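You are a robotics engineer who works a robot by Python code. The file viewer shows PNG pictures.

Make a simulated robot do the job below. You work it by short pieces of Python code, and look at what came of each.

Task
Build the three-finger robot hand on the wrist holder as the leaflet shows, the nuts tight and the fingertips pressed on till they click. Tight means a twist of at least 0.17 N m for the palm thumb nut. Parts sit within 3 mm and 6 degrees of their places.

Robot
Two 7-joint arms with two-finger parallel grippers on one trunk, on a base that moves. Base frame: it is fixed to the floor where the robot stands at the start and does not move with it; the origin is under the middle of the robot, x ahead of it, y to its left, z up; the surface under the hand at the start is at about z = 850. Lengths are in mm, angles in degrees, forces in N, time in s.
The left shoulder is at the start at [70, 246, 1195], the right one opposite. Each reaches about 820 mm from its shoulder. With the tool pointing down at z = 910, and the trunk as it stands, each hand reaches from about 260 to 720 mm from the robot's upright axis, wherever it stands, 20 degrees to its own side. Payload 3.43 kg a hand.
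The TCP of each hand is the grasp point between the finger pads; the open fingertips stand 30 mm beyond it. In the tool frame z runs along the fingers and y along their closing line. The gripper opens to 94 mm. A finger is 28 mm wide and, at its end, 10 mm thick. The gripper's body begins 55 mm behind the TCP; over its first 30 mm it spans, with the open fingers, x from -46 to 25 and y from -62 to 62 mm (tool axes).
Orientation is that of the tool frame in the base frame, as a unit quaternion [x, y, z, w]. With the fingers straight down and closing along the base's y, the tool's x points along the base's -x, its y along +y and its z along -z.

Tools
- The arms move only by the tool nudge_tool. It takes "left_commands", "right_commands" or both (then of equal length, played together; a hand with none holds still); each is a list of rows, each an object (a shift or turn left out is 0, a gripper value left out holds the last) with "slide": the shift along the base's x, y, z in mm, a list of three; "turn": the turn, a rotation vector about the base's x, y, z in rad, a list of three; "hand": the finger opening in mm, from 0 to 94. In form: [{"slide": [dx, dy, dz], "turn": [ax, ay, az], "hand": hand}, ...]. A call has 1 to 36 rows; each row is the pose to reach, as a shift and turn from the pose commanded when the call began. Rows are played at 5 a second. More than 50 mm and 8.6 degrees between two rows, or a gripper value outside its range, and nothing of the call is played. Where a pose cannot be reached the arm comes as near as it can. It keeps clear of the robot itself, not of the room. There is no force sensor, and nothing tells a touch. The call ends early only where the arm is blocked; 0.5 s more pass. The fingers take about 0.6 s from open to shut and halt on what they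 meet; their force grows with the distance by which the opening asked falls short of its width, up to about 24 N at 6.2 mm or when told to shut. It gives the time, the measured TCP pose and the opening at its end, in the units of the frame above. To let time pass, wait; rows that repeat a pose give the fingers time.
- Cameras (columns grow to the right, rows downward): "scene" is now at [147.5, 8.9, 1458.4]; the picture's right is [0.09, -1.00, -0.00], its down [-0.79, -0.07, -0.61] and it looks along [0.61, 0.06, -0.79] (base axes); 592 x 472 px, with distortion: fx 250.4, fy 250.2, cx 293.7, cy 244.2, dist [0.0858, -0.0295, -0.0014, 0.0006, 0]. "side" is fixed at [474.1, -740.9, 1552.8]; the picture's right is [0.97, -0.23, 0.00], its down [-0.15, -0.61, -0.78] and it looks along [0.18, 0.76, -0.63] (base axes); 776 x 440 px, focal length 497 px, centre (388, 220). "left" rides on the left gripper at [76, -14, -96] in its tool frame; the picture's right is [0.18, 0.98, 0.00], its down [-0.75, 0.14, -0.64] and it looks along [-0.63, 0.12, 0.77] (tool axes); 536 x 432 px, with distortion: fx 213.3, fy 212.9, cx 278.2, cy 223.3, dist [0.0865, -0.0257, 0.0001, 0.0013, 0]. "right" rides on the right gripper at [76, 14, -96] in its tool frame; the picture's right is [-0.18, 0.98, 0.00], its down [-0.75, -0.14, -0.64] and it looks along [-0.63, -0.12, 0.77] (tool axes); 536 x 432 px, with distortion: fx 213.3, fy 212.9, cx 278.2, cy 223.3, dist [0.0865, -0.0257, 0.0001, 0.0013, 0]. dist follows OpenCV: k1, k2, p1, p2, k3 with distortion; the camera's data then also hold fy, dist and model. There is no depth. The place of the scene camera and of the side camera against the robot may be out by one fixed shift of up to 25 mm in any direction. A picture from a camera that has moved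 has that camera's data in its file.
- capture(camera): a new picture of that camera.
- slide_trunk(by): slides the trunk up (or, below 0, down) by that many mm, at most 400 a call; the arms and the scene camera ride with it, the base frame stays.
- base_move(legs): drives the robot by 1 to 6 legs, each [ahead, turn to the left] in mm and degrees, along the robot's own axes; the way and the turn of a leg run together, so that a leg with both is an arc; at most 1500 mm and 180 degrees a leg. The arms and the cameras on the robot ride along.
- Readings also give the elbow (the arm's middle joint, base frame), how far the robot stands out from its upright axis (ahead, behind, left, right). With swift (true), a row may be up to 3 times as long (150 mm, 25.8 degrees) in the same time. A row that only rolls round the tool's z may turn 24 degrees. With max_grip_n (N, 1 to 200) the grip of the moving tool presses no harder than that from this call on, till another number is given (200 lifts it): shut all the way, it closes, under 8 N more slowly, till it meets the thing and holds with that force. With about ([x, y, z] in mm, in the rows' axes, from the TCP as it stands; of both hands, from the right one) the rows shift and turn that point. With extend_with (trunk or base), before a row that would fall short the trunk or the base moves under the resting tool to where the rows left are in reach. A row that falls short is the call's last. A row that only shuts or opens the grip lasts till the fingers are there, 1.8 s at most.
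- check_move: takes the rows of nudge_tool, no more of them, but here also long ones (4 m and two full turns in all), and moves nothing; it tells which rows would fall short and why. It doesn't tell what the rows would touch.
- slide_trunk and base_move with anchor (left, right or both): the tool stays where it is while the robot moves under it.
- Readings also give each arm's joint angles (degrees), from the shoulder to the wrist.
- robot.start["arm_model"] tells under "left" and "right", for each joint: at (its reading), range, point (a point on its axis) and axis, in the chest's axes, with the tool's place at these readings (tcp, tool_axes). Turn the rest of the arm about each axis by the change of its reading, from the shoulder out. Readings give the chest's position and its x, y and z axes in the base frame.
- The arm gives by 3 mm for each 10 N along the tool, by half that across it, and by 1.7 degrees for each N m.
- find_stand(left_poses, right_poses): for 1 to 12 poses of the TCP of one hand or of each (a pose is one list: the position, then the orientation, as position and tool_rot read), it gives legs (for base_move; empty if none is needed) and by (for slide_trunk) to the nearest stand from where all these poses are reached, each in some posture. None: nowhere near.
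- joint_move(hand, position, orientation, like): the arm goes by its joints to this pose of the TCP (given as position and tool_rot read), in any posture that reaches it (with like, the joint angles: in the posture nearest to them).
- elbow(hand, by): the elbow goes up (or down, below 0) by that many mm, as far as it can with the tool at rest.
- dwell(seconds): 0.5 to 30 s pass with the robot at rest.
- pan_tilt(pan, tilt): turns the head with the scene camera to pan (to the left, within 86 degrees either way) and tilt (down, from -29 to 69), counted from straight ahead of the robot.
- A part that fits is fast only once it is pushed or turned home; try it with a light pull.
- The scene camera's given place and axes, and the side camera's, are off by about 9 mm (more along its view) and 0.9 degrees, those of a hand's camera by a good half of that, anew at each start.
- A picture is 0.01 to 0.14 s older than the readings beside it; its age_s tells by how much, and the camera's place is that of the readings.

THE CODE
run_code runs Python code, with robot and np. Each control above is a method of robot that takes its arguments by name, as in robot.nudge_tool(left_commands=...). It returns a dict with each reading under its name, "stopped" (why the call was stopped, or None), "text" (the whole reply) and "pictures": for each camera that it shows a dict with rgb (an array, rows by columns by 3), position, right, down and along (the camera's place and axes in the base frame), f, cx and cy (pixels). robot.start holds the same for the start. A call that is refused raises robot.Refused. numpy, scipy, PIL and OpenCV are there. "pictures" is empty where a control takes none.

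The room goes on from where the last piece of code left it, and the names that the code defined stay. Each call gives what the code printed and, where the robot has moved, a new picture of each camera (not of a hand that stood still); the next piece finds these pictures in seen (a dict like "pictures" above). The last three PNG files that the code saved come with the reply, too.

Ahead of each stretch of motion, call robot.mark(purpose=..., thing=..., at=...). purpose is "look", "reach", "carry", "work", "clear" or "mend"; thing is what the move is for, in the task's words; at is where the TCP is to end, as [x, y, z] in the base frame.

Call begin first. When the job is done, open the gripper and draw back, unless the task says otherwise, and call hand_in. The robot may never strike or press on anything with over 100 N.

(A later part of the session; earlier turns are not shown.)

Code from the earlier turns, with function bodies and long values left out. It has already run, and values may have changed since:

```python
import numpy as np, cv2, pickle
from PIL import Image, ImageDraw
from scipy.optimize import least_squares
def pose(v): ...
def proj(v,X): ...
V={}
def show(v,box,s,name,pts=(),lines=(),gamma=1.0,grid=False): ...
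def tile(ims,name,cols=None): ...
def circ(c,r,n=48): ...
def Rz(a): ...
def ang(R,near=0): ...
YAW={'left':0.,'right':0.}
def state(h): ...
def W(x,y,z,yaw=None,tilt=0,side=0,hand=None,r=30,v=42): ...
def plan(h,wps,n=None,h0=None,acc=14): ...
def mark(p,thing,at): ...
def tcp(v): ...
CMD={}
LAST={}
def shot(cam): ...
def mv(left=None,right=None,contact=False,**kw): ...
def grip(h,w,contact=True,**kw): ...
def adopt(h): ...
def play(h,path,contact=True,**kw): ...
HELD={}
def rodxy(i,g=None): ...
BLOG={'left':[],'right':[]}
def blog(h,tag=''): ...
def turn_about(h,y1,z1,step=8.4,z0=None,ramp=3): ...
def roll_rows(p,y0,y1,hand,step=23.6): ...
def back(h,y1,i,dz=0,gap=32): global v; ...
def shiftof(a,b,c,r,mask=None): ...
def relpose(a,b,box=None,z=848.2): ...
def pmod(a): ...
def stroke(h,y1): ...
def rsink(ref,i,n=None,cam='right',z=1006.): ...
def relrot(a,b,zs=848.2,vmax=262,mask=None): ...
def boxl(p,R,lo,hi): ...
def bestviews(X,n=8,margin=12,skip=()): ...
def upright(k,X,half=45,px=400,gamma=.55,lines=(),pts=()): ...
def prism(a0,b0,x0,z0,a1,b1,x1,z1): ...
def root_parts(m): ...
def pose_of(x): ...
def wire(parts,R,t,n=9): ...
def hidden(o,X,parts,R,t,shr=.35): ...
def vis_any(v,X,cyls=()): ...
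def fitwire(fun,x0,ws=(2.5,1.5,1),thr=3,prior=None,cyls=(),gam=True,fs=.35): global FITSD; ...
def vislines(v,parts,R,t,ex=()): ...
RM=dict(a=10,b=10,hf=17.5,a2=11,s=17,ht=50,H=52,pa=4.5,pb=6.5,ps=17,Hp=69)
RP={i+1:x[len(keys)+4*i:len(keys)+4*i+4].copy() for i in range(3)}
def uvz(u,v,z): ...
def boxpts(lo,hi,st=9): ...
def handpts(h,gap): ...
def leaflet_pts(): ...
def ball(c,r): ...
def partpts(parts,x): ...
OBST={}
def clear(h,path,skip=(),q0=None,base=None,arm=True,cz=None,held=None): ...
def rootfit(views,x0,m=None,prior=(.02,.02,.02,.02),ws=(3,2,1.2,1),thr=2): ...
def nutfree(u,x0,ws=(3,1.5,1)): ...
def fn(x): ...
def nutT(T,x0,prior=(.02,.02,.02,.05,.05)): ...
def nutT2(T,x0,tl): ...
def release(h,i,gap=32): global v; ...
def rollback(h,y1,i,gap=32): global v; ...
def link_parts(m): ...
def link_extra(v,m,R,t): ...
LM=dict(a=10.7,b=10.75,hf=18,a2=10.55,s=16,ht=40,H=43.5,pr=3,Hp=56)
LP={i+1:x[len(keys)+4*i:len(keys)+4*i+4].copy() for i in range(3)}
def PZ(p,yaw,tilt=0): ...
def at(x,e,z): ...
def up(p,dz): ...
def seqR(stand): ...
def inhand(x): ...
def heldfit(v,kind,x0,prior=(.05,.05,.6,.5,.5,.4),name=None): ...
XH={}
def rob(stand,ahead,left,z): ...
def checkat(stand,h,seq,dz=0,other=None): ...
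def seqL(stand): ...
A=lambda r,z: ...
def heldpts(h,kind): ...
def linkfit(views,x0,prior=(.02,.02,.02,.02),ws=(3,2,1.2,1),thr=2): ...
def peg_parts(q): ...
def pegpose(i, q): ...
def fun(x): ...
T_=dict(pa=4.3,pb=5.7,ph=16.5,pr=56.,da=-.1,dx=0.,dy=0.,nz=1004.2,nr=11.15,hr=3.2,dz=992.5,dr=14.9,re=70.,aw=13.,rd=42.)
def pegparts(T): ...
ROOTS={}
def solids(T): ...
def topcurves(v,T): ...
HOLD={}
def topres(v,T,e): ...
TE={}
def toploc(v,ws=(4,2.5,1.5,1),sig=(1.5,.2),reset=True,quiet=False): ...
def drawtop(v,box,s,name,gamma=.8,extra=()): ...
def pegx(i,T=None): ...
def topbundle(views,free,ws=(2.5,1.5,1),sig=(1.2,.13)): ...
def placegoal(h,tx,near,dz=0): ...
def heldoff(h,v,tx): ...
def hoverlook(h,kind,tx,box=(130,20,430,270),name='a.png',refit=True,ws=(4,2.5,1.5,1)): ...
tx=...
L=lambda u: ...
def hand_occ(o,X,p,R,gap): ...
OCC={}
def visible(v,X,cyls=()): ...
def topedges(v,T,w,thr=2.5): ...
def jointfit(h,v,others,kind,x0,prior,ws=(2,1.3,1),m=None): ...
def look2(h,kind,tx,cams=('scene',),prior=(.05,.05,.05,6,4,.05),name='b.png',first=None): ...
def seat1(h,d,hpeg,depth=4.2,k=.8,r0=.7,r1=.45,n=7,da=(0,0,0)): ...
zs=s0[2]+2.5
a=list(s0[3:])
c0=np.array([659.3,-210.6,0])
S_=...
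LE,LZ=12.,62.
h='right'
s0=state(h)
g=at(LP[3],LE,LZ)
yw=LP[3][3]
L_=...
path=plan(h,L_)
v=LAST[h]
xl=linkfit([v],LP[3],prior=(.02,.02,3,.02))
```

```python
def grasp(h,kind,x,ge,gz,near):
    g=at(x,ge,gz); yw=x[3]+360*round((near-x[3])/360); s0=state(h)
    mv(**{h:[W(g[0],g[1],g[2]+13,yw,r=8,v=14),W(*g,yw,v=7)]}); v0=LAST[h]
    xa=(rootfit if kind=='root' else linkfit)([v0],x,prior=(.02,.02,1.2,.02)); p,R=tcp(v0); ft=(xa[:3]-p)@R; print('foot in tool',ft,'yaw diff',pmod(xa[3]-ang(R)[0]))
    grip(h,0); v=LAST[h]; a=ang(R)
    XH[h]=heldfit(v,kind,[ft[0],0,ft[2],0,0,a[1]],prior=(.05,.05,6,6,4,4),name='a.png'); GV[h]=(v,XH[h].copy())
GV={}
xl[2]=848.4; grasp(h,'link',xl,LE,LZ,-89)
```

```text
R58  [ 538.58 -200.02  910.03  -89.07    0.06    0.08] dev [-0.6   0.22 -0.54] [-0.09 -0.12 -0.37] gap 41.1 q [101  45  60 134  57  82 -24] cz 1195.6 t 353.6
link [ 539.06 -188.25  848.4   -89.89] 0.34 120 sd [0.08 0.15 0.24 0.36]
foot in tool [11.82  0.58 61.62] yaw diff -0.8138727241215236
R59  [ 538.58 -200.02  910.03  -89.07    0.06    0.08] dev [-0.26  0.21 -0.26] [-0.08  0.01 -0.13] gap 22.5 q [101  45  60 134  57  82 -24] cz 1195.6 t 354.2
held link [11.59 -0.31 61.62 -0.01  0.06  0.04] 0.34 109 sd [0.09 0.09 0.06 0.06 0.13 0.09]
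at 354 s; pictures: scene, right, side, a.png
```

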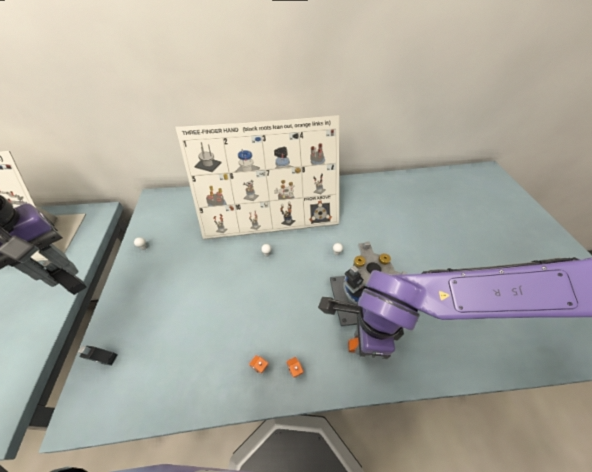

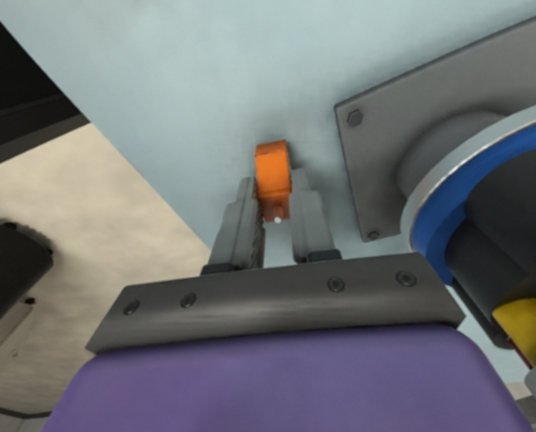

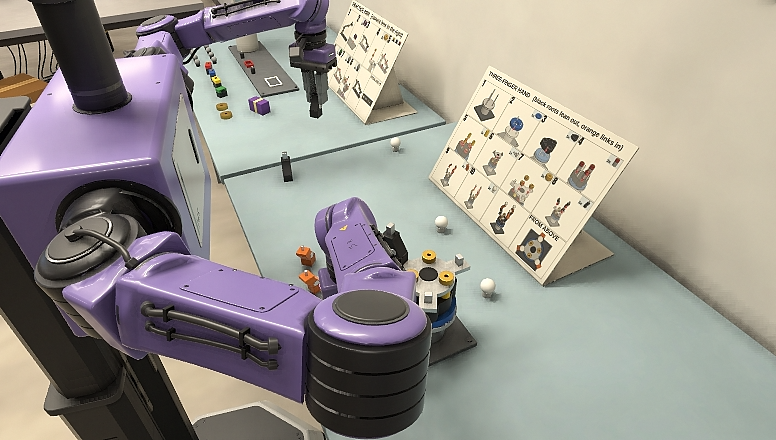

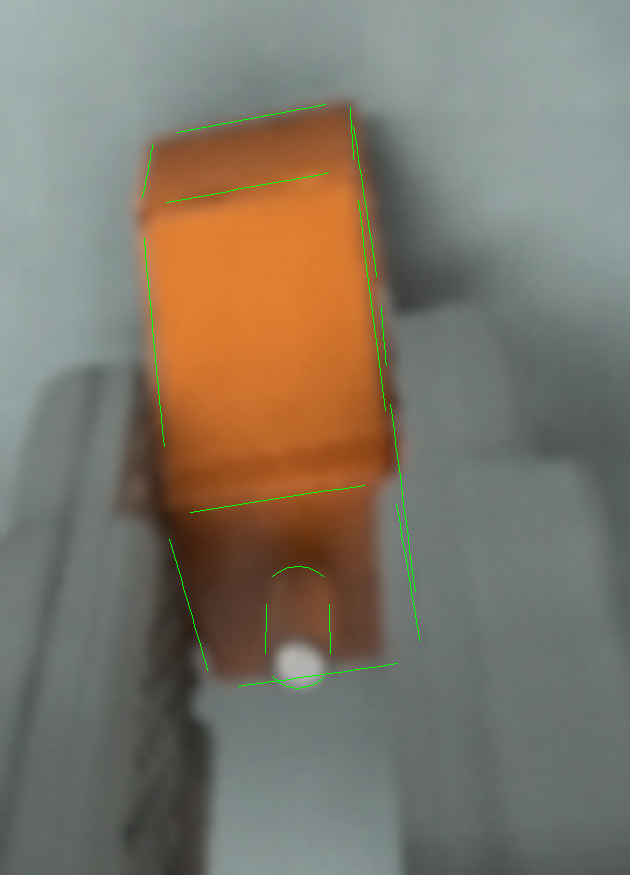

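```python
x1=linkfit(['R33'],LP[1]); x1b=linkfit(['R32'],LP[1])
def sideview(k,x,sgn,b,px=600,half=35,gamma=.9):
    R,t=pose_of(x); g=(np.arange(px)+.5)/px*2*half; E,Z=np.meshgrid(g-half+8,65-g)
    P=np.stack([E,np.full_like(E,sgn*b),Z],-1).reshape(-1,3)@R.T+t; u=proj(k,P).reshape(px,px,2).astype(np.float32)
    im=cv2.remap(V[k]['rgb'],u[...,0],u[...,1],cv2.INTER_CUBIC); im=Image.fromarray((255*(im/255.)**gamma).astype(np.uint8)); D=ImageDraw.Draw(im); s=px/2/half
    for z in range(0,61,10): D.line([0,(65-z)*s,px,(65-z)*s],fill=(0,200,0)); D.text((2,(65-z)*s),str(z),fill=(255,255,0))
    for e in range(-20,41,10): D.line([(e+half-8)*s,0,(e+half-8)*s,px],fill=(0,200,0)); D.text(((e+half-8)*s+2,2),str(e),fill=(255,255,0))
    return im
def sgn(k,x): R,t=pose_of(x); return np.sign(((pose(V[k])[1]-t)@R)[1])
ims=[sideview('R33',x1,sgn('R33',x1),11),sideview('R15',LP[3],sgn('R15',LP[3]),11),sideview('L94',np.array([952.07,417.03,849.07,91.63]),sgn('L94',RP[2]),10.8,gamma=.55)]
tile(ims,'a.png')
tile([show(k,(245,130,310,235),9,None,gamma=.9,lines=vislines(k,link_parts(LM),*inhand(x_))) for k,x_ in[('R58t',[11.82,.58,61.62,0,0,0]),('R59t',XH[h])]]+[show('R59t',(245,130,310,235),9,None,gamma=.6)],'b.png')
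```

```text
link [ 481.03   18.02  845.62 -119.52] 0.22 116 sd [0.17 0.17 0.17 0.28]
link [ 481.45   17.75  846.13 -119.34] 0.26 122 sd [0.19 0.19 0.24 0.32]
at 354 s; pictures: a.png, b.png
```

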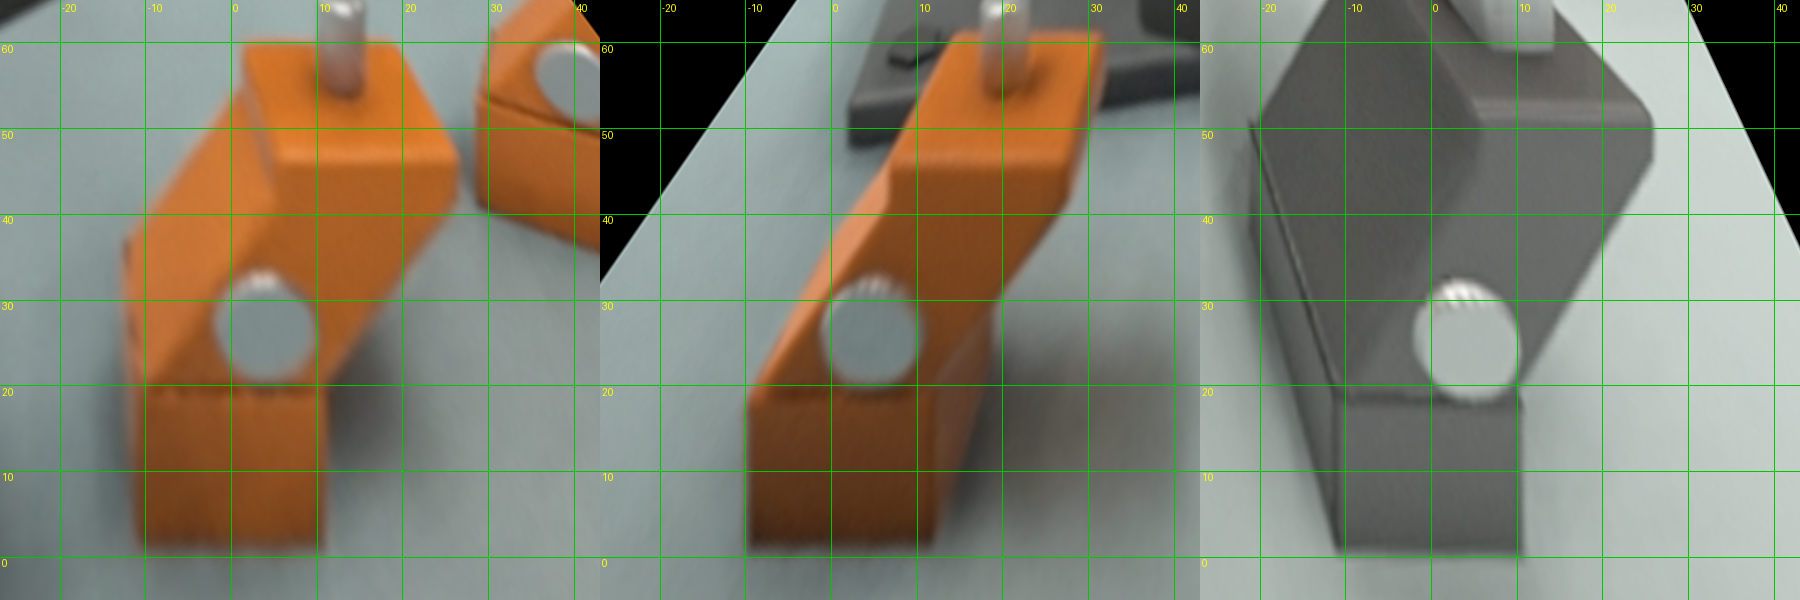

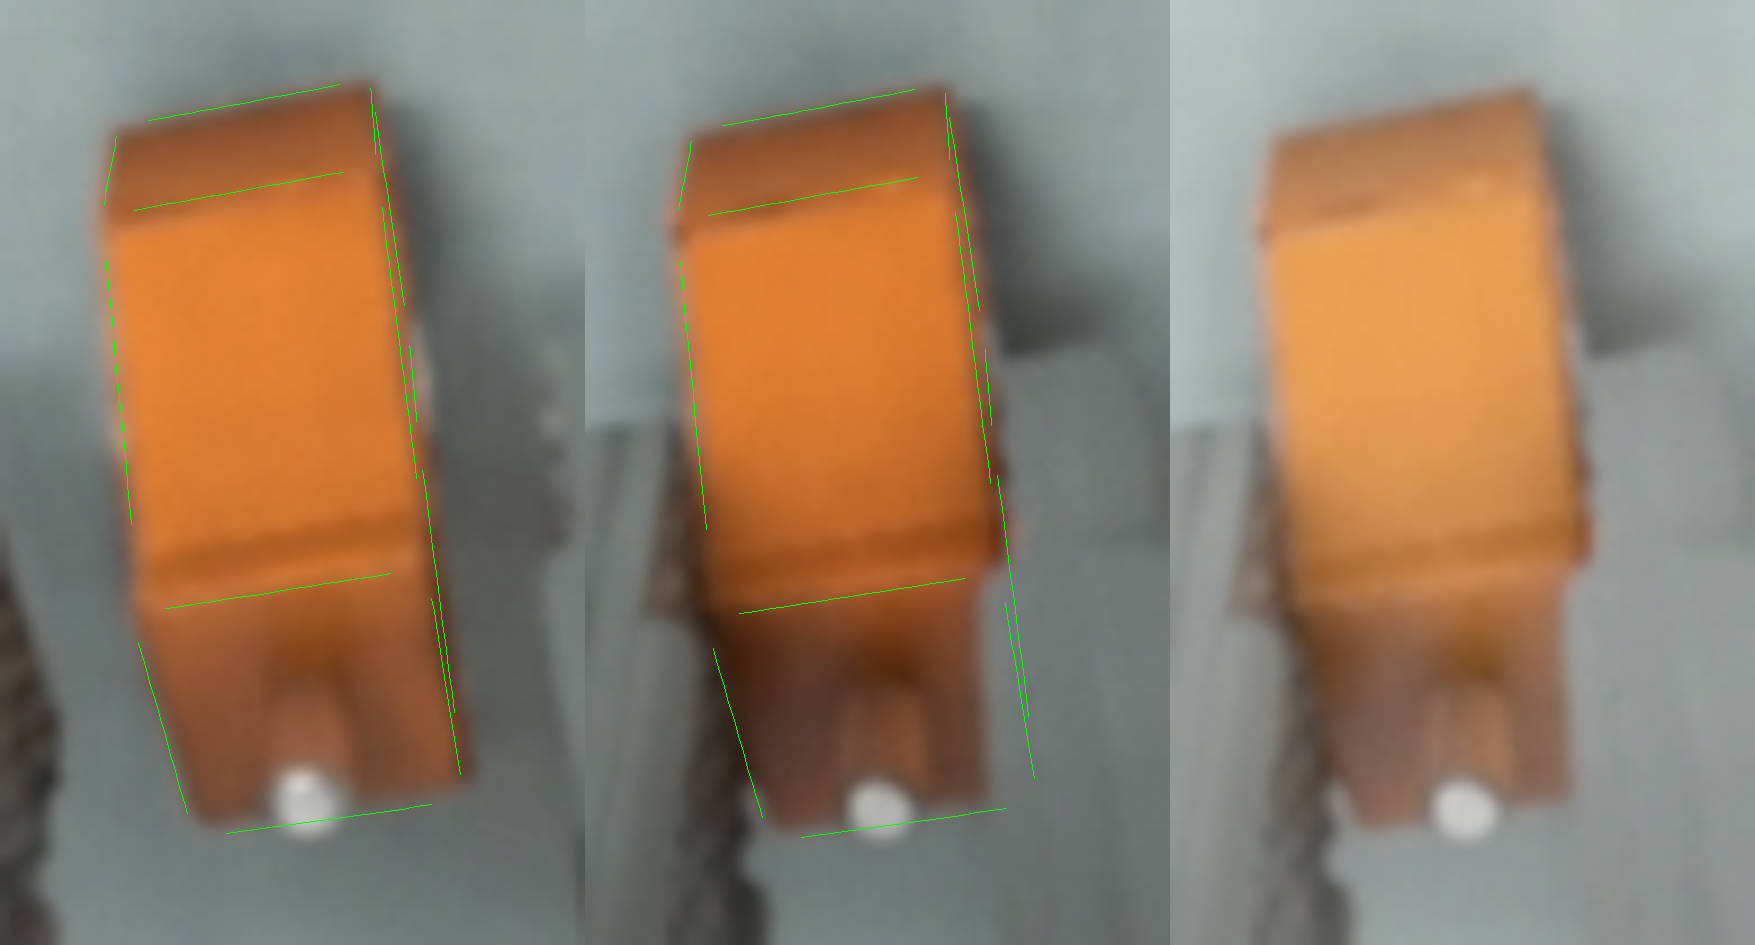

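```python
LZ=65.2; GZ=65.5
s0=state(h); p=s0[:3]+[0,-1,3.5]; mark('mend','orange link',p)
play(h,[[*s0,30],[*p,*s0[3:],30]]); v0=LAST[h]
xa=linkfit([v0],xl,prior=(.02,.02,1.2,.02)); p,R=tcp(v0); ft=(xa[:3]-p)@R; print('foot in tool',ft,'yaw diff',pmod(xa[3]-ang(R)[0]))
grip(h,0); v=LAST[h]; XH[h]=heldfit(v,'link',[ft[0],0,ft[2],0,0,ang(R)[1]],prior=(.05,.05,6,6,4,4),name='a.png'); GV[h]=(v,XH[h].copy())
```

```text
R60  [ 538.58 -201.02  913.53  -89.07    0.06    0.08] dev [ 0.03 -0.33  0.23] [-0.04 -0.04 -0.09] gap 29.4 q [102  45  60 134  57  82 -24] cz 1195.6 t 355.4
link [ 538.66 -189.06  849.23  -88.79] 0.32 119 sd [0.08 0.2  0.41 0.31]
foot in tool [12.4   0.09 64.51] yaw diff 0.3705871380302739
R61  [ 538.58 -201.02  913.53  -89.07    0.06    0.08] dev [ 0.11 -0.09  0.13] [-0.04 -0.03 -0.09] gap 21.3 q [102  45  61 134  57  82 -24] cz 1195.6 t 356.1
held link [12.34 -0.08 64.5   0.01  0.01  0.07] 0.31 101 sd [0.1  0.08 0.06 0.06 0.08 0.1 ]
at 356 s; pictures: scene, right, side, a.png
```

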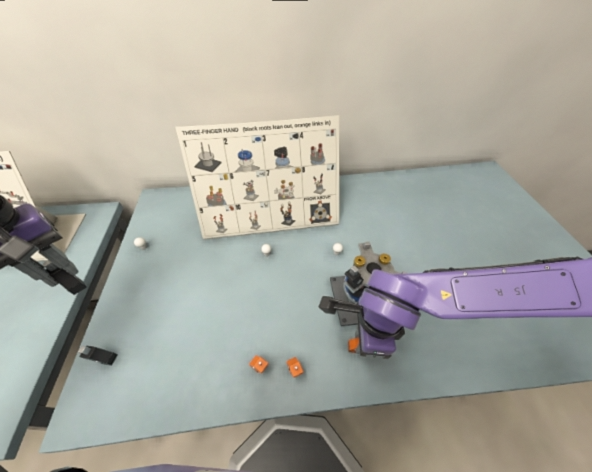

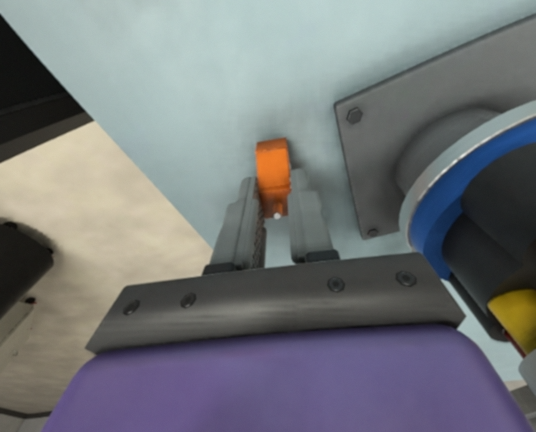

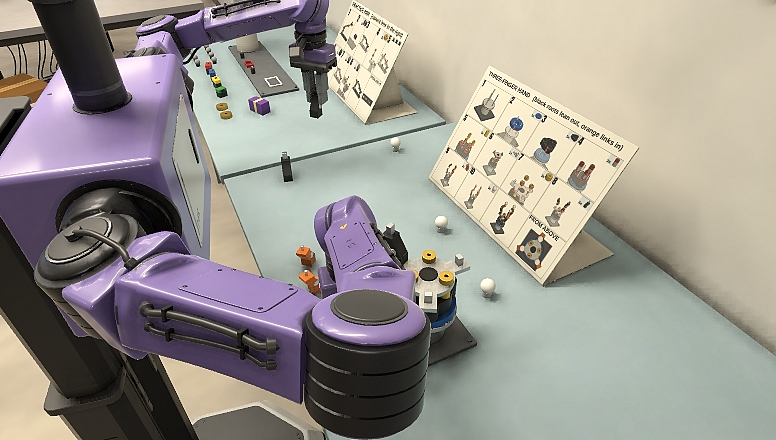

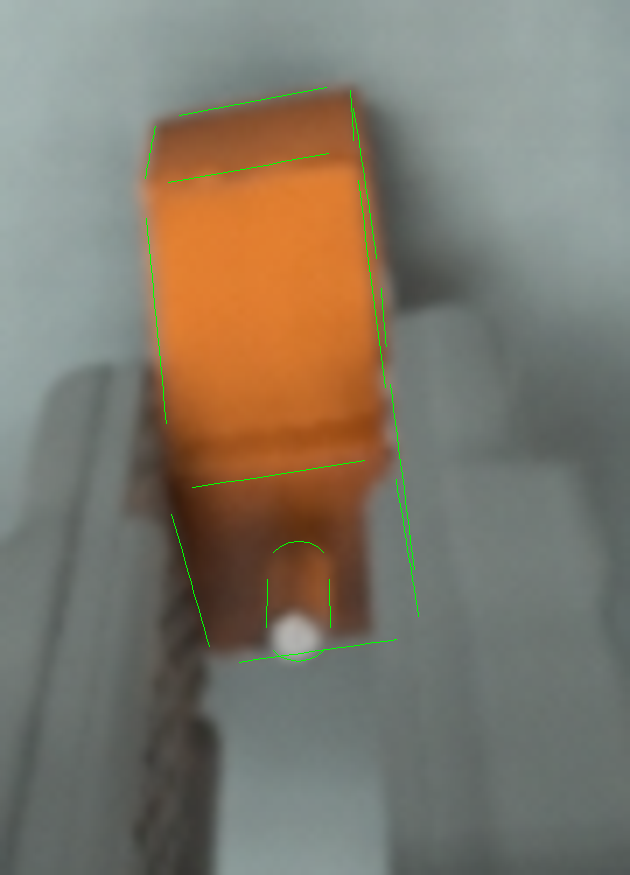

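```python
OBST.pop('o3'); sR=state('right'); sL=state('left')
R_=[W(sR[0]-6,sR[1],985,-88,r=40,v=30),W(520,-300,1070,-78,r=70),W(560,-475,1100,-62)]
tx=pegx(0); XH['left']=np.array([11.55,0.2,62.6,0,-.4,-.3]); q=placegoal('left',tx,12,T_['ph']+13); print(q)
L_=[W(700,110,1125,30,r=130),W(q[0]+4,q[1]+15,q[2]+42,14,r=30),W(q[0],q[1],q[2]+14,*q[3:],r=8,v=20),W(*q,v=7)]
clear('right',plan('right',R_),held=heldpts('right','link')); clear('left',plan('left',L_),held=heldpts('left','root'))
r=mv(left=L_,right=R_,check=True)
if 'every row' in r['text']:
    mark('carry','black finger root',q[:3]-[0,0,T_['ph']+13]); mv(left=L_,right=R_)
    h='left'; d,w=look2(h,'root',tx,prior=(.05,.05,.3,6,2,.3))
    tile([show(k,(245,130,310,240),6,None,gamma=.8) for k in('R61',LAST['right'],'L116',LAST['left'])],'a.png')
```

```text
[ 725.7  -195.84 1082.44   12.41   -0.3    -0.4 ]
{'table': (9.6, 0), 'stack': (14.3, 0), 'R1': (16.7, 0), 'arm-R1': (33.2, 0)}
q end [ 115.   98.   84.  128.   48.  136. -137.    0.] max ik err 6.3
{'stack': (13.8, 18)}
q end [ 104.  -12.   82.   51.  -37. -110.  108.    0.] max ik err 0.0
19 rows; every row is in reach
L119  [ 725.24 -194.95 1081.59   12.59   -0.25   -0.35] dev [-0.54  1.04 -0.98] [ 0.07 -0.04  0.21] gap 21.0 q [ 105  -11   81   53  -36 -108  108] cz 1197.0 t 360.4
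R62  [ 559.06 -477.19 1099.96  -62.06   -0.16    0.05] dev [-1.08 -2.52 -0.04] [ 0.18  0.03 -0.07] gap 21.1 q [ 131  100   69  128   42  142 -141] cz 1197.0 t 360.4
L119 adj [1.05 1.01 0.08] [ 3.11 -4.45  0.58] n 218 res 0.23 tcp [ 726.6  -197.54 1081.49] [12.68 -1.01  0.9 ]
bias [ 0.89 -1.7  -0.95] mean [ 0.89 -1.7  -0.95]
joint [11.15  0.13 64.23 -0.01 -0.17  0.81  0.14] 0.3 237 sd [0.13 0.08 0.29 0.06 0.11 0.23 0.06]
  foot off (world) [ 0.21 -0.5  26.98] (lean,side) [ 0.1  -0.53] turn (roll,pitch,yaw) [1.06 1.82 0.28]
at 360 s; pictures: scene, right, left, side, b.png, a.png
```

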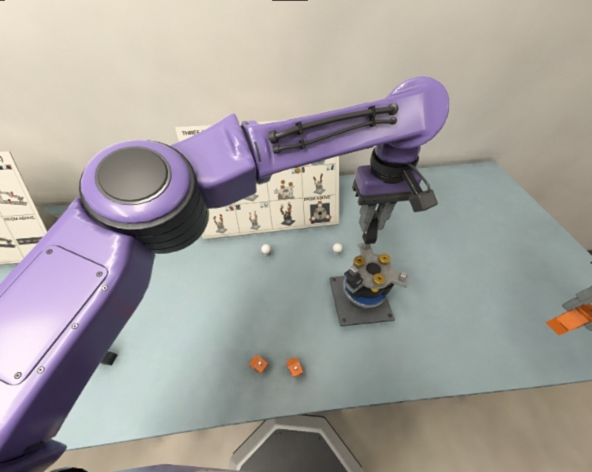

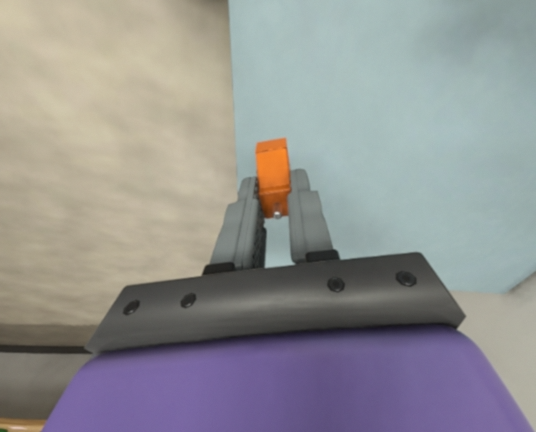

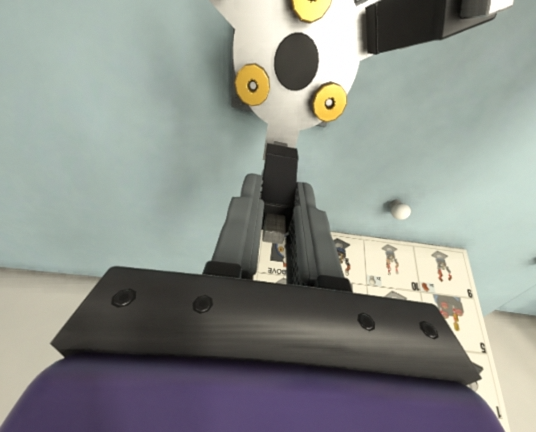

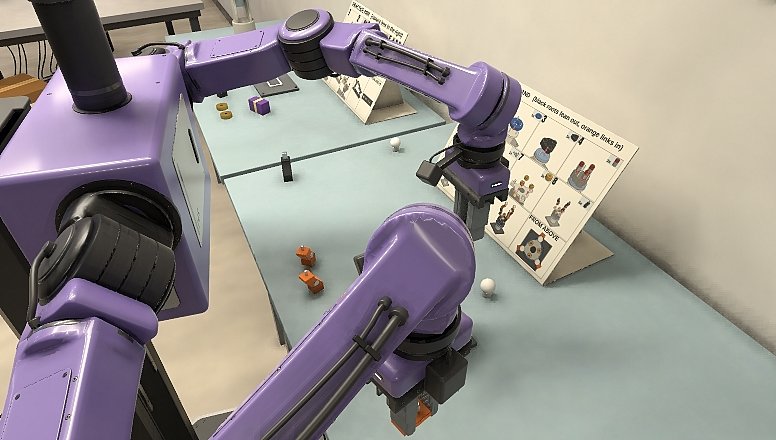

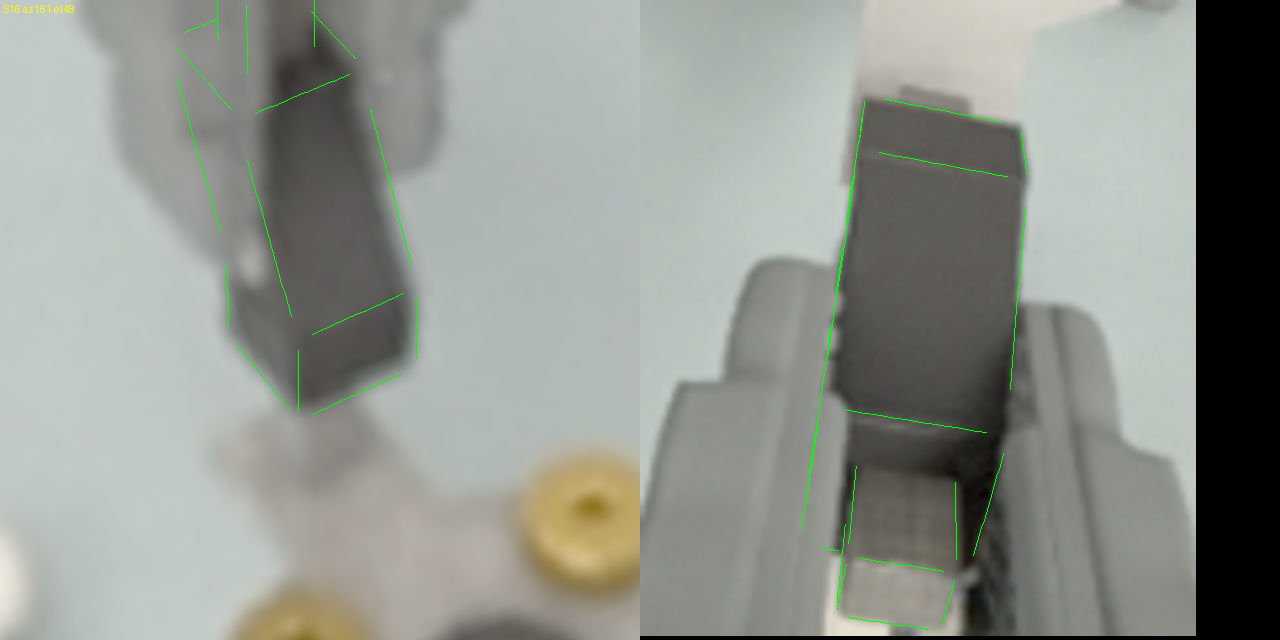

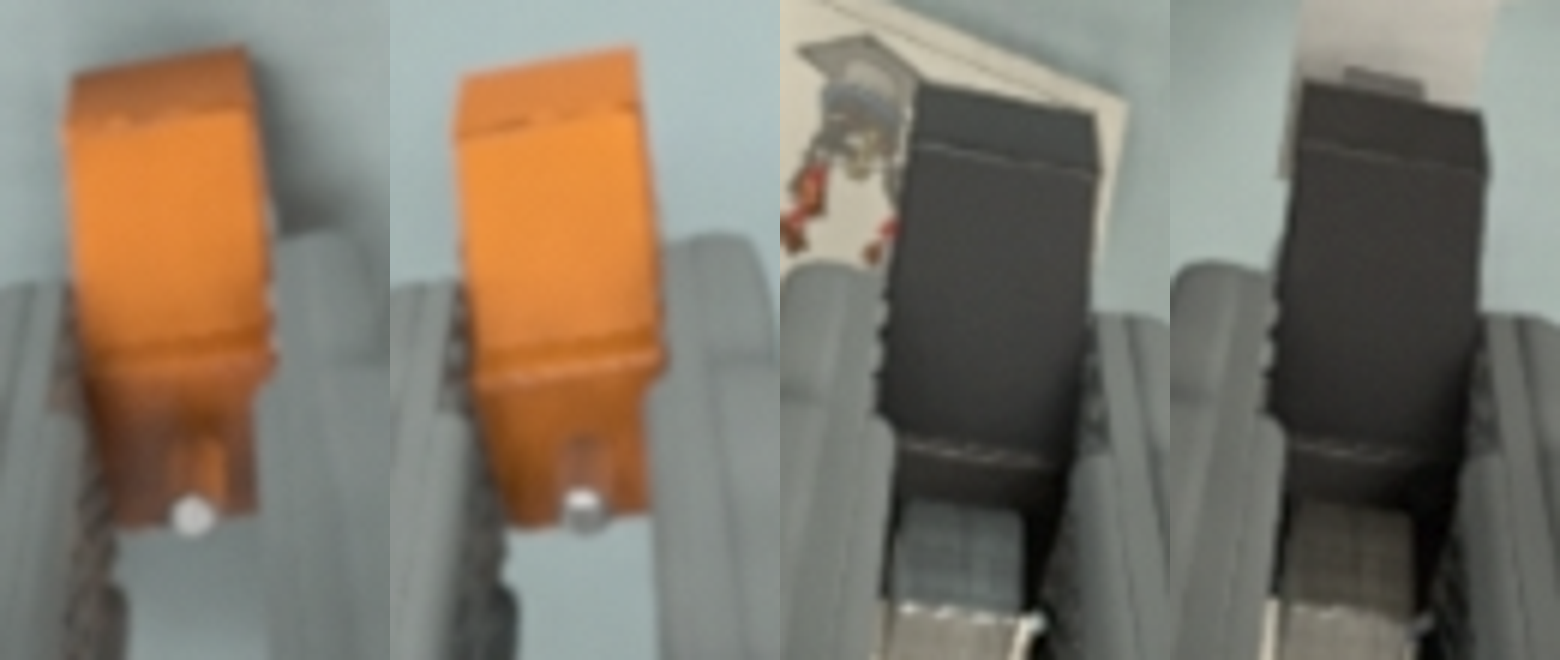

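```python
def rob_(r,c): return np.sign(r)*c*np.sqrt(np.log1p((r/c)**2))
def toploc(v,ws=(4,2.5,1.5,1),sig=(1.3,.13),reset=True,quiet=False):
    w=V[v]
    if reset or 'adj' not in w: w['adj']=np.zeros(6)
    for ww in ws:
        e=TE[v]=topedges(v,T_,ww); X=np.vstack(topcurves(v,T_))[e[2]]; c=1.0 if ww>2 else .4
        def f(a):
            w['adj']=a; return np.r_[a[:3]/np.radians(sig[1]),a[3:]/sig[0],rob_(((proj(v,X)-e[0][e[2]])*e[1][e[2]]).sum(1),c)/.8]
        s=least_squares(f,w['adj'],x_scale=[.002]*3+[1]*3); w['adj']=s.x
    if not quiet: print(v,'adj',np.degrees(s.x[:3]),s.x[3:],'n',len(X),'res',np.median(np.abs(s.fun[6:])*.8).round(2),*(('tcp',tcp(v)[0],ang(tcp(v)[1],YAW[w['cam']])) if w['cam'] in YAW else ()))
v='L119'; toploc(v); drawtop(v,(180,0,530,170),5,'a.png',gamma=.7,extra=vislines(v,root_parts(RM),*pose_of(ROOTS[1])))
XH[h]=np.array([11.55,0.2,62.6,0,-.4,-.3]); heldoff(h,v,tx)
sv=LAST['scene']; dv=shot('side'); OCC[dv]=OCC[sv]+[(*CMD['right'],21)]; toploc(sv,ws=(2,1.5,1),sig=(2,.15))
tile([upright(u,at(ROOTS[1],8,35),50,600,lines=vislines(u,root_parts(RM),*pose_of(ROOTS[1]))) for u in(sv,v,'R56')],'b.png')
```

```text
L119 adj [-0.01  0.05 -0.04] [-0.06 -0.99  0.59] n 220 res 0.28 tcp [ 725.12 -196.   1082.12] [12.55 -0.3  -0.34]
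  foot off (world) [-0.59 -0.13 29.08] (lean,side) [-0.6  0. ] turn (roll,pitch,yaw) [ 0.06 -0.    0.14]
S16 adj [-0.03  0.01  0.04] [ 0.5  -0.06  0.88] n 401 res 0.22
at 360 s; pictures: a.png, b.png
```

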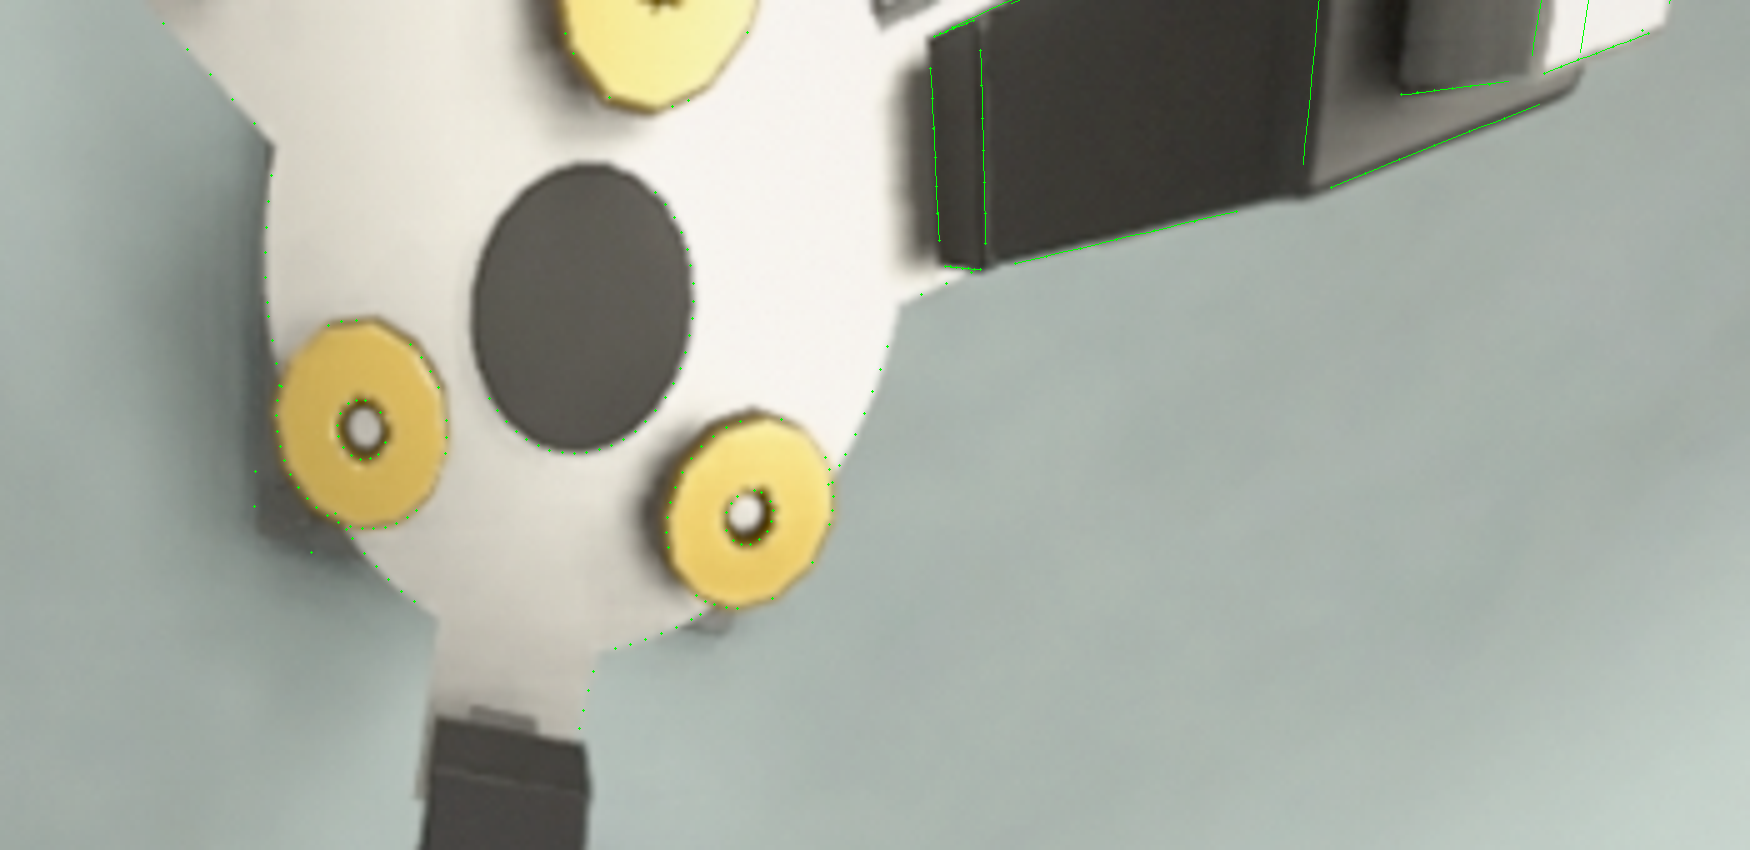

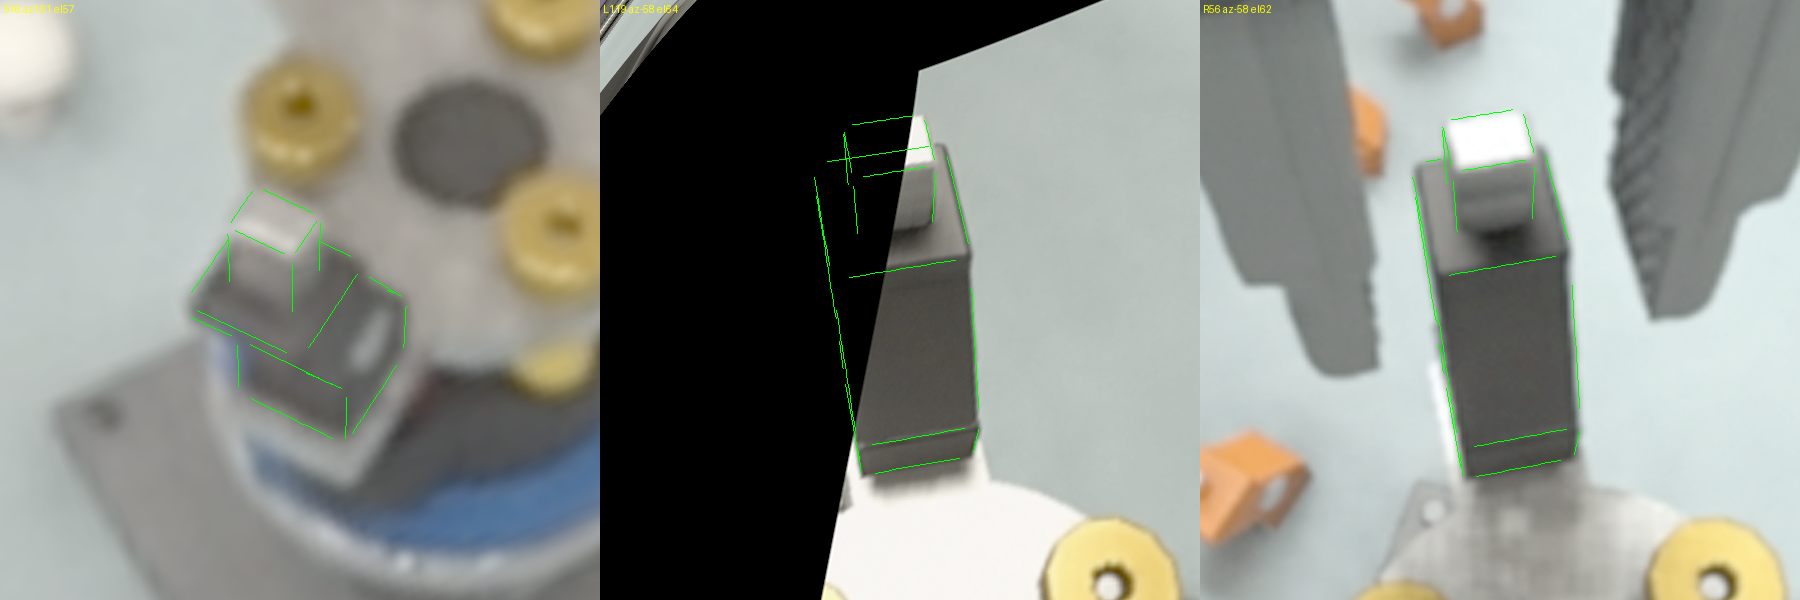

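```python
BLOG[h].clear(); adopt(h); q=placegoal(h,tx,12,T_['ph']+2.5); s0=state(h); q[:2]=s0[:2]+.85*(q[:2]-s0[:2])
mv(left=[W(*q,v=4)],contact=True)
def look1(h,kind,tx,name='b.png',prior=(.05,.05,3,6,3,1.5),box=(225,115,330,250)):
    v=LAST[h]; parts=root_parts(RM) if kind=='root' else link_parts(LM); HOLD[v]=(parts,*inhand(XH[h])); HELD[v]=[]; toploc(v); blog(h)
    xf=heldfit(v,kind,XH[h],prior=prior); d,w=heldoff(h,v,tx)
    if name: show(v+'t',box,5.3,name,gamma=.55 if kind=='root' else .9,lines=vislines(v+'t',parts,*inhand(XH[h])))
    return d,w
d,w=look1(h,'root',tx)
```

```text
adopted [ 725.12 -196.   1082.12   12.55   -0.3    -0.34]
L120  [ 725.61 -195.87 1071.94   12.41   -0.3    -0.4 ] dev [1.69 0.75 0.1 ] [ 0.06 -0.07 -0.17] gap 21.0 q [ 104  -11   80   53  -37 -107  107] cz 1197.0 t 361.6
L120 adj [-0.01  0.07  0.07] [-1.01 -1.29  0.  ] n 197 res 0.27 tcp [ 726.14 -196.35 1071.96] [12.31 -0.28 -0.36]
bias [-0.05 -0.64 -0.3 ] mean [-0.05 -0.64 -0.3 ]
held root [11.71 -0.02 62.58 -0.02 -0.26 -0.27] 0.25 133 sd [0.09 0.08 0.11 0.07 0.1  0.14]
  foot off (world) [ 0.45 -0.43 18.92] (lean,side) [ 0.34 -0.52] turn (roll,pitch,yaw) [ 0.04 -0.02 -0.1 ]
at 362 s; pictures: scene, left, side, b.png
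```

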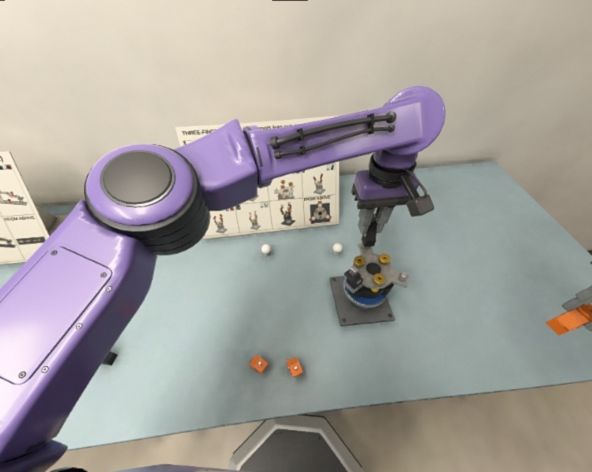

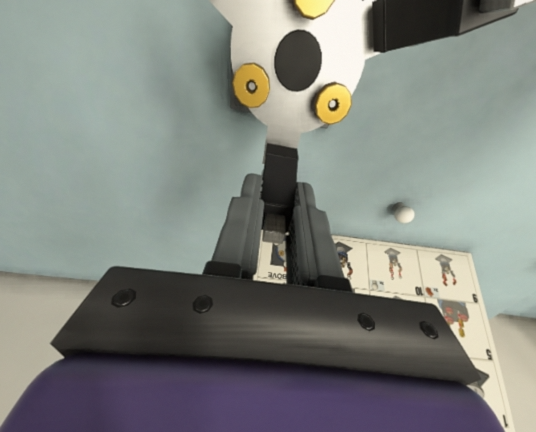

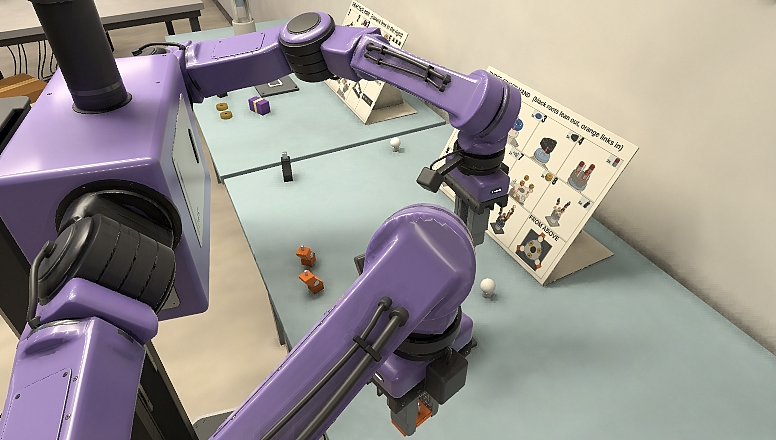

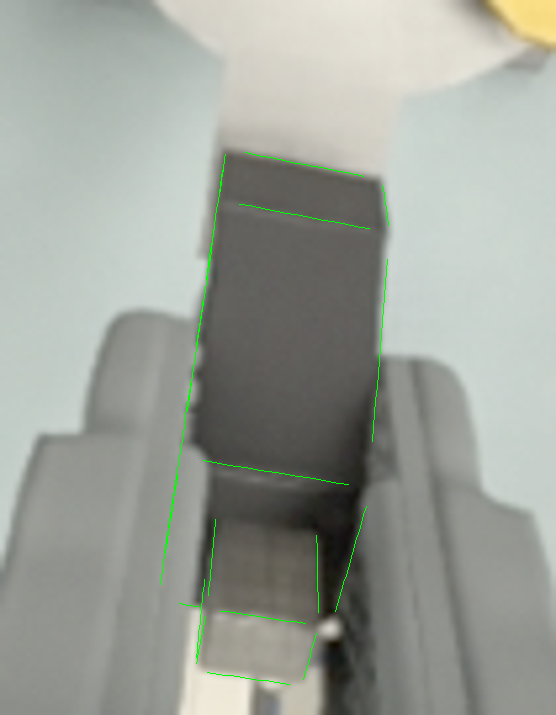

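```python
def home(h,d,push=4.2,pull=2.2):
    s0=state(h); a=list(s0[3:]); zs=s0[2]-d[2]; c=s0[:2]; n=int(np.ceil((s0[2]-zs)/3.4))
    zz=list(np.linspace(s0[2],zs,n+1)[1:])+[zs-push*.6,zs-push]
    play(h,[[*c,z,*a,0] for z in zz]); return zs
def pull(h,zs,by=2.2):
    s0=state(h); a=list(s0[3:]); play(h,[[*s0[:2],z,*a,0] for z in((s0[2]+zs+by)/2,zs+by)])
seat1(h,d,T_['ph'],k=.7); d,w=look1(h,'root',tx)
if d[2]<T_['ph']-2.5:
    mark('work','black finger root',state(h)[:3]-[0,0,d[2]]); zs=home(h,d); d,w=look1(h,'root',tx)
    if d[2]<1.2: pull(h,zs); d,w=look1(h,'root',tx)
```

```text
L121  [ 725.3  -195.56 1065.22   12.41   -0.3    -0.4 ] dev [ 0.12 -1.19  0.75] [ 0.26  0.15 -0.45] gap 21.2 q [ 104  -12   79   52  -37 -107  107] cz 1197.1 t 363.9
L121 adj [ 0.05 -0.01  0.04] [0.23 0.15 0.66] n 193 res 0.23 tcp [ 725.65 -196.47 1066.68] [12.   -0.37 -0.07]
bias [-0.23 -1.06  1.14] mean [-0.14 -0.85  0.42]
held root [11.72 -0.06 62.58 -0.02 -0.21 -0.27] 0.19 132 sd [0.08 0.08 0.11 0.06 0.09 0.14]
  foot off (world) [-0.22 -0.2  13.65] (lean,side) [-0.25 -0.15] turn (roll,pitch,yaw) [ 0.33  0.07 -0.41]
L122  [ 725.3  -195.56 1047.37   12.41   -0.3    -0.4 ] dev [-0.16  0.53  5.83] [ 0.07 -0.05 -0.31] gap 21.0 q [ 102  -11   80   53  -39 -105  106] cz 1198.0 t 365.5
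L122 adj [-0.01 -0.01  0.01] [ 0.22 -1.09  1.  ] n 184 res 0.23 tcp [ 725.38 -196.14 1054.2 ] [12.11 -0.23 -0.36]
bias [-0.51 -0.73  6.52] mean [-0.27 -0.81  2.45]
held root [11.73  0.03 62.57 -0.02 -0.27 -0.22] 0.22 131 sd [0.09 0.08 0.12 0.07 0.1  0.15]
  foot off (world) [-0.27 -0.17  1.15] (lean,side) [-0.3  -0.11] turn (roll,pitch,yaw) [ 0.04 -0.07 -0.3 ]
L123  [ 725.3  -195.56 1053.77   12.41   -0.3    -0.4 ] dev [ 0.84  0.74 -0.63] [ 0.27  0.12 -0.33] gap 21.2 q [ 102  -11   80   53  -39 -106  107] cz 1196.8 t 366.2
L123 adj [-0.02 -0.    0.03] [-0.56 -1.53  1.01] n 184 res 0.22 tcp [ 725.57 -196.35 1054.14] [12.11 -0.36 -0.13]
bias [-0.31 -0.94  0.05] mean [-0.28 -0.84  1.85]
held root [11.71  0.04 62.57 -0.02 -0.28 -0.25] 0.24 130 sd [0.09 0.08 0.11 0.07 0.1  0.15]
  foot off (world) [-0.27 -0.17  1.11] (lean,side) [-0.3  -0.11] turn (roll,pitch,yaw) [ 0.27  0.06 -0.3 ]
at 366 s; pictures: scene, left, side, b.png
```

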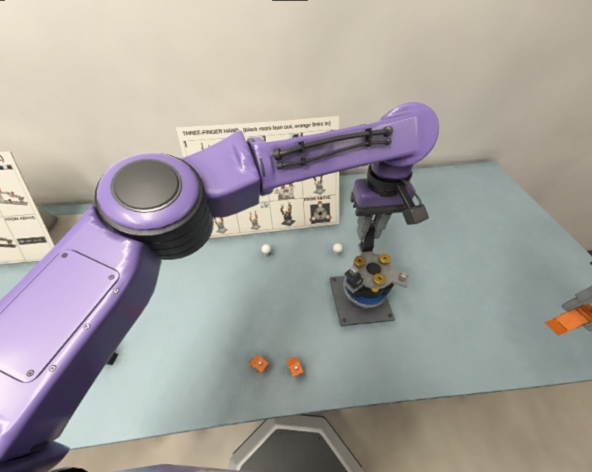

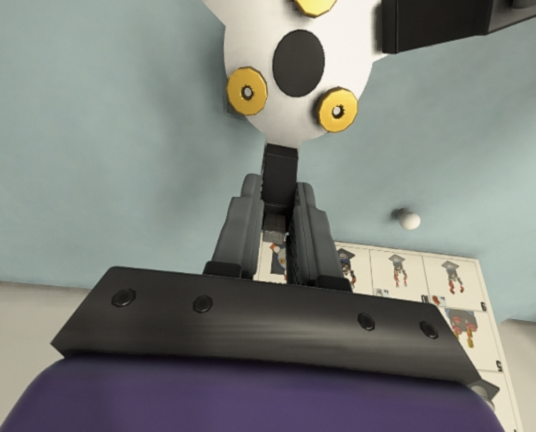

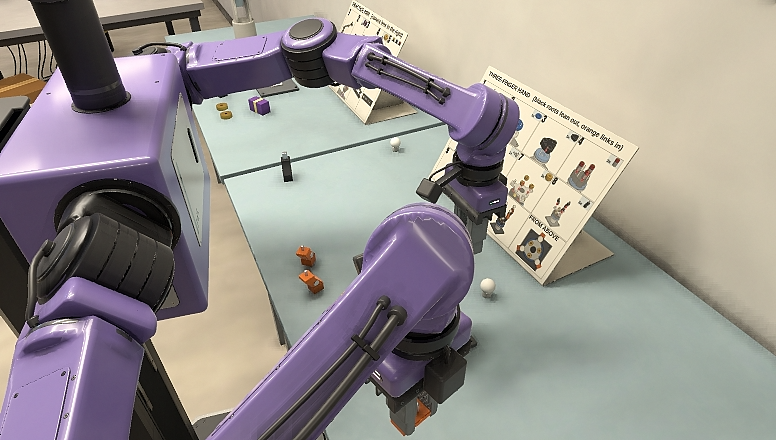

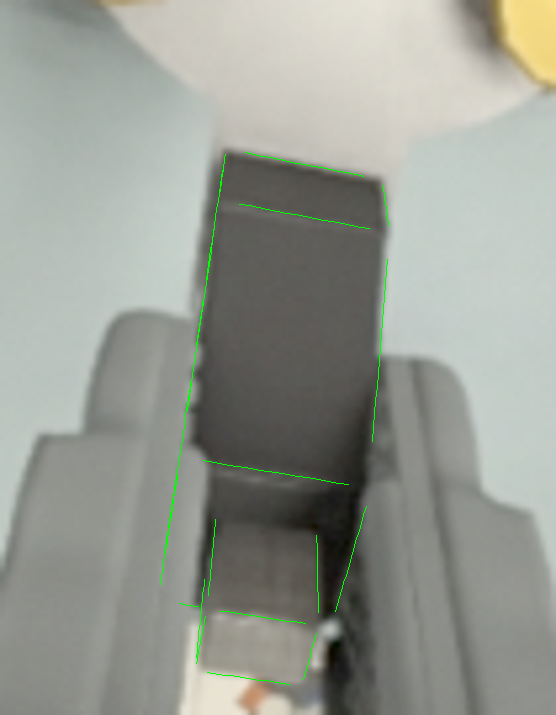

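```python
s0=state(h); play(h,[[*s0[:2],1056.7,*s0[3:],0]]); d,w=look1(h,'root',tx,name=None)
sv=shot('scene'); p,R=tcp(LAST[h]); OCC[sv]=[(p,R,21)]; toploc(sv,ws=(2,1.5,1),sig=(2,.15))
xw=rootfit([sv],tx,prior=(2,2,.02,2),ws=(2,1.2,1)); xw1=rootfit([sv],ROOTS[1],prior=(2,2,.02,2),ws=(2,1.2,1))
tile([upright(sv,at(x_,8,30),45,640,lines=vislines(sv,root_parts(RM),*pose_of(x_))) for x_ in(tx,ROOTS[1])],'a.png')
```

```text
L124  [ 725.3  -195.56 1056.7    12.41   -0.3    -0.4 ] dev [-0.12 -0.24 -0.61] [ 0.22  0.16 -0.33] gap 20.8 q [ 102  -11   80   53  -39 -106  107] cz 1197.0 t 366.7
L124 adj [-0.   -0.   -0.01] [ 0.4  -0.5   0.06] n 185 res 0.21 tcp [ 725.58 -196.32 1056.15] [12.07 -0.4  -0.16]
bias [-0.3  -0.91 -0.87] mean [-0.28 -0.86  1.31]
held root [11.72  0.07 62.58 -0.01 -0.31 -0.23] 0.25 128 sd [0.09 0.09 0.11 0.06 0.1  0.14]
  foot off (world) [-0.3  -0.17  3.13] (lean,side) [-0.33 -0.1 ] turn (roll,pitch,yaw) [ 0.24  0.1  -0.34]
S17 adj [ 0.   -0.    0.02] [ 0.96 -0.12  0.21] n 388 res 0.22
root [ 714.17 -198.1   992.82   12.4 ] 0.14 74 sd [0.18 0.19 0.42 0.17]
root [ 621.53 -168.99  990.72  132.41] 0.25 150 sd [0.2  0.12 0.39 0.17]
at 367 s; pictures: scene, side, a.png
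```

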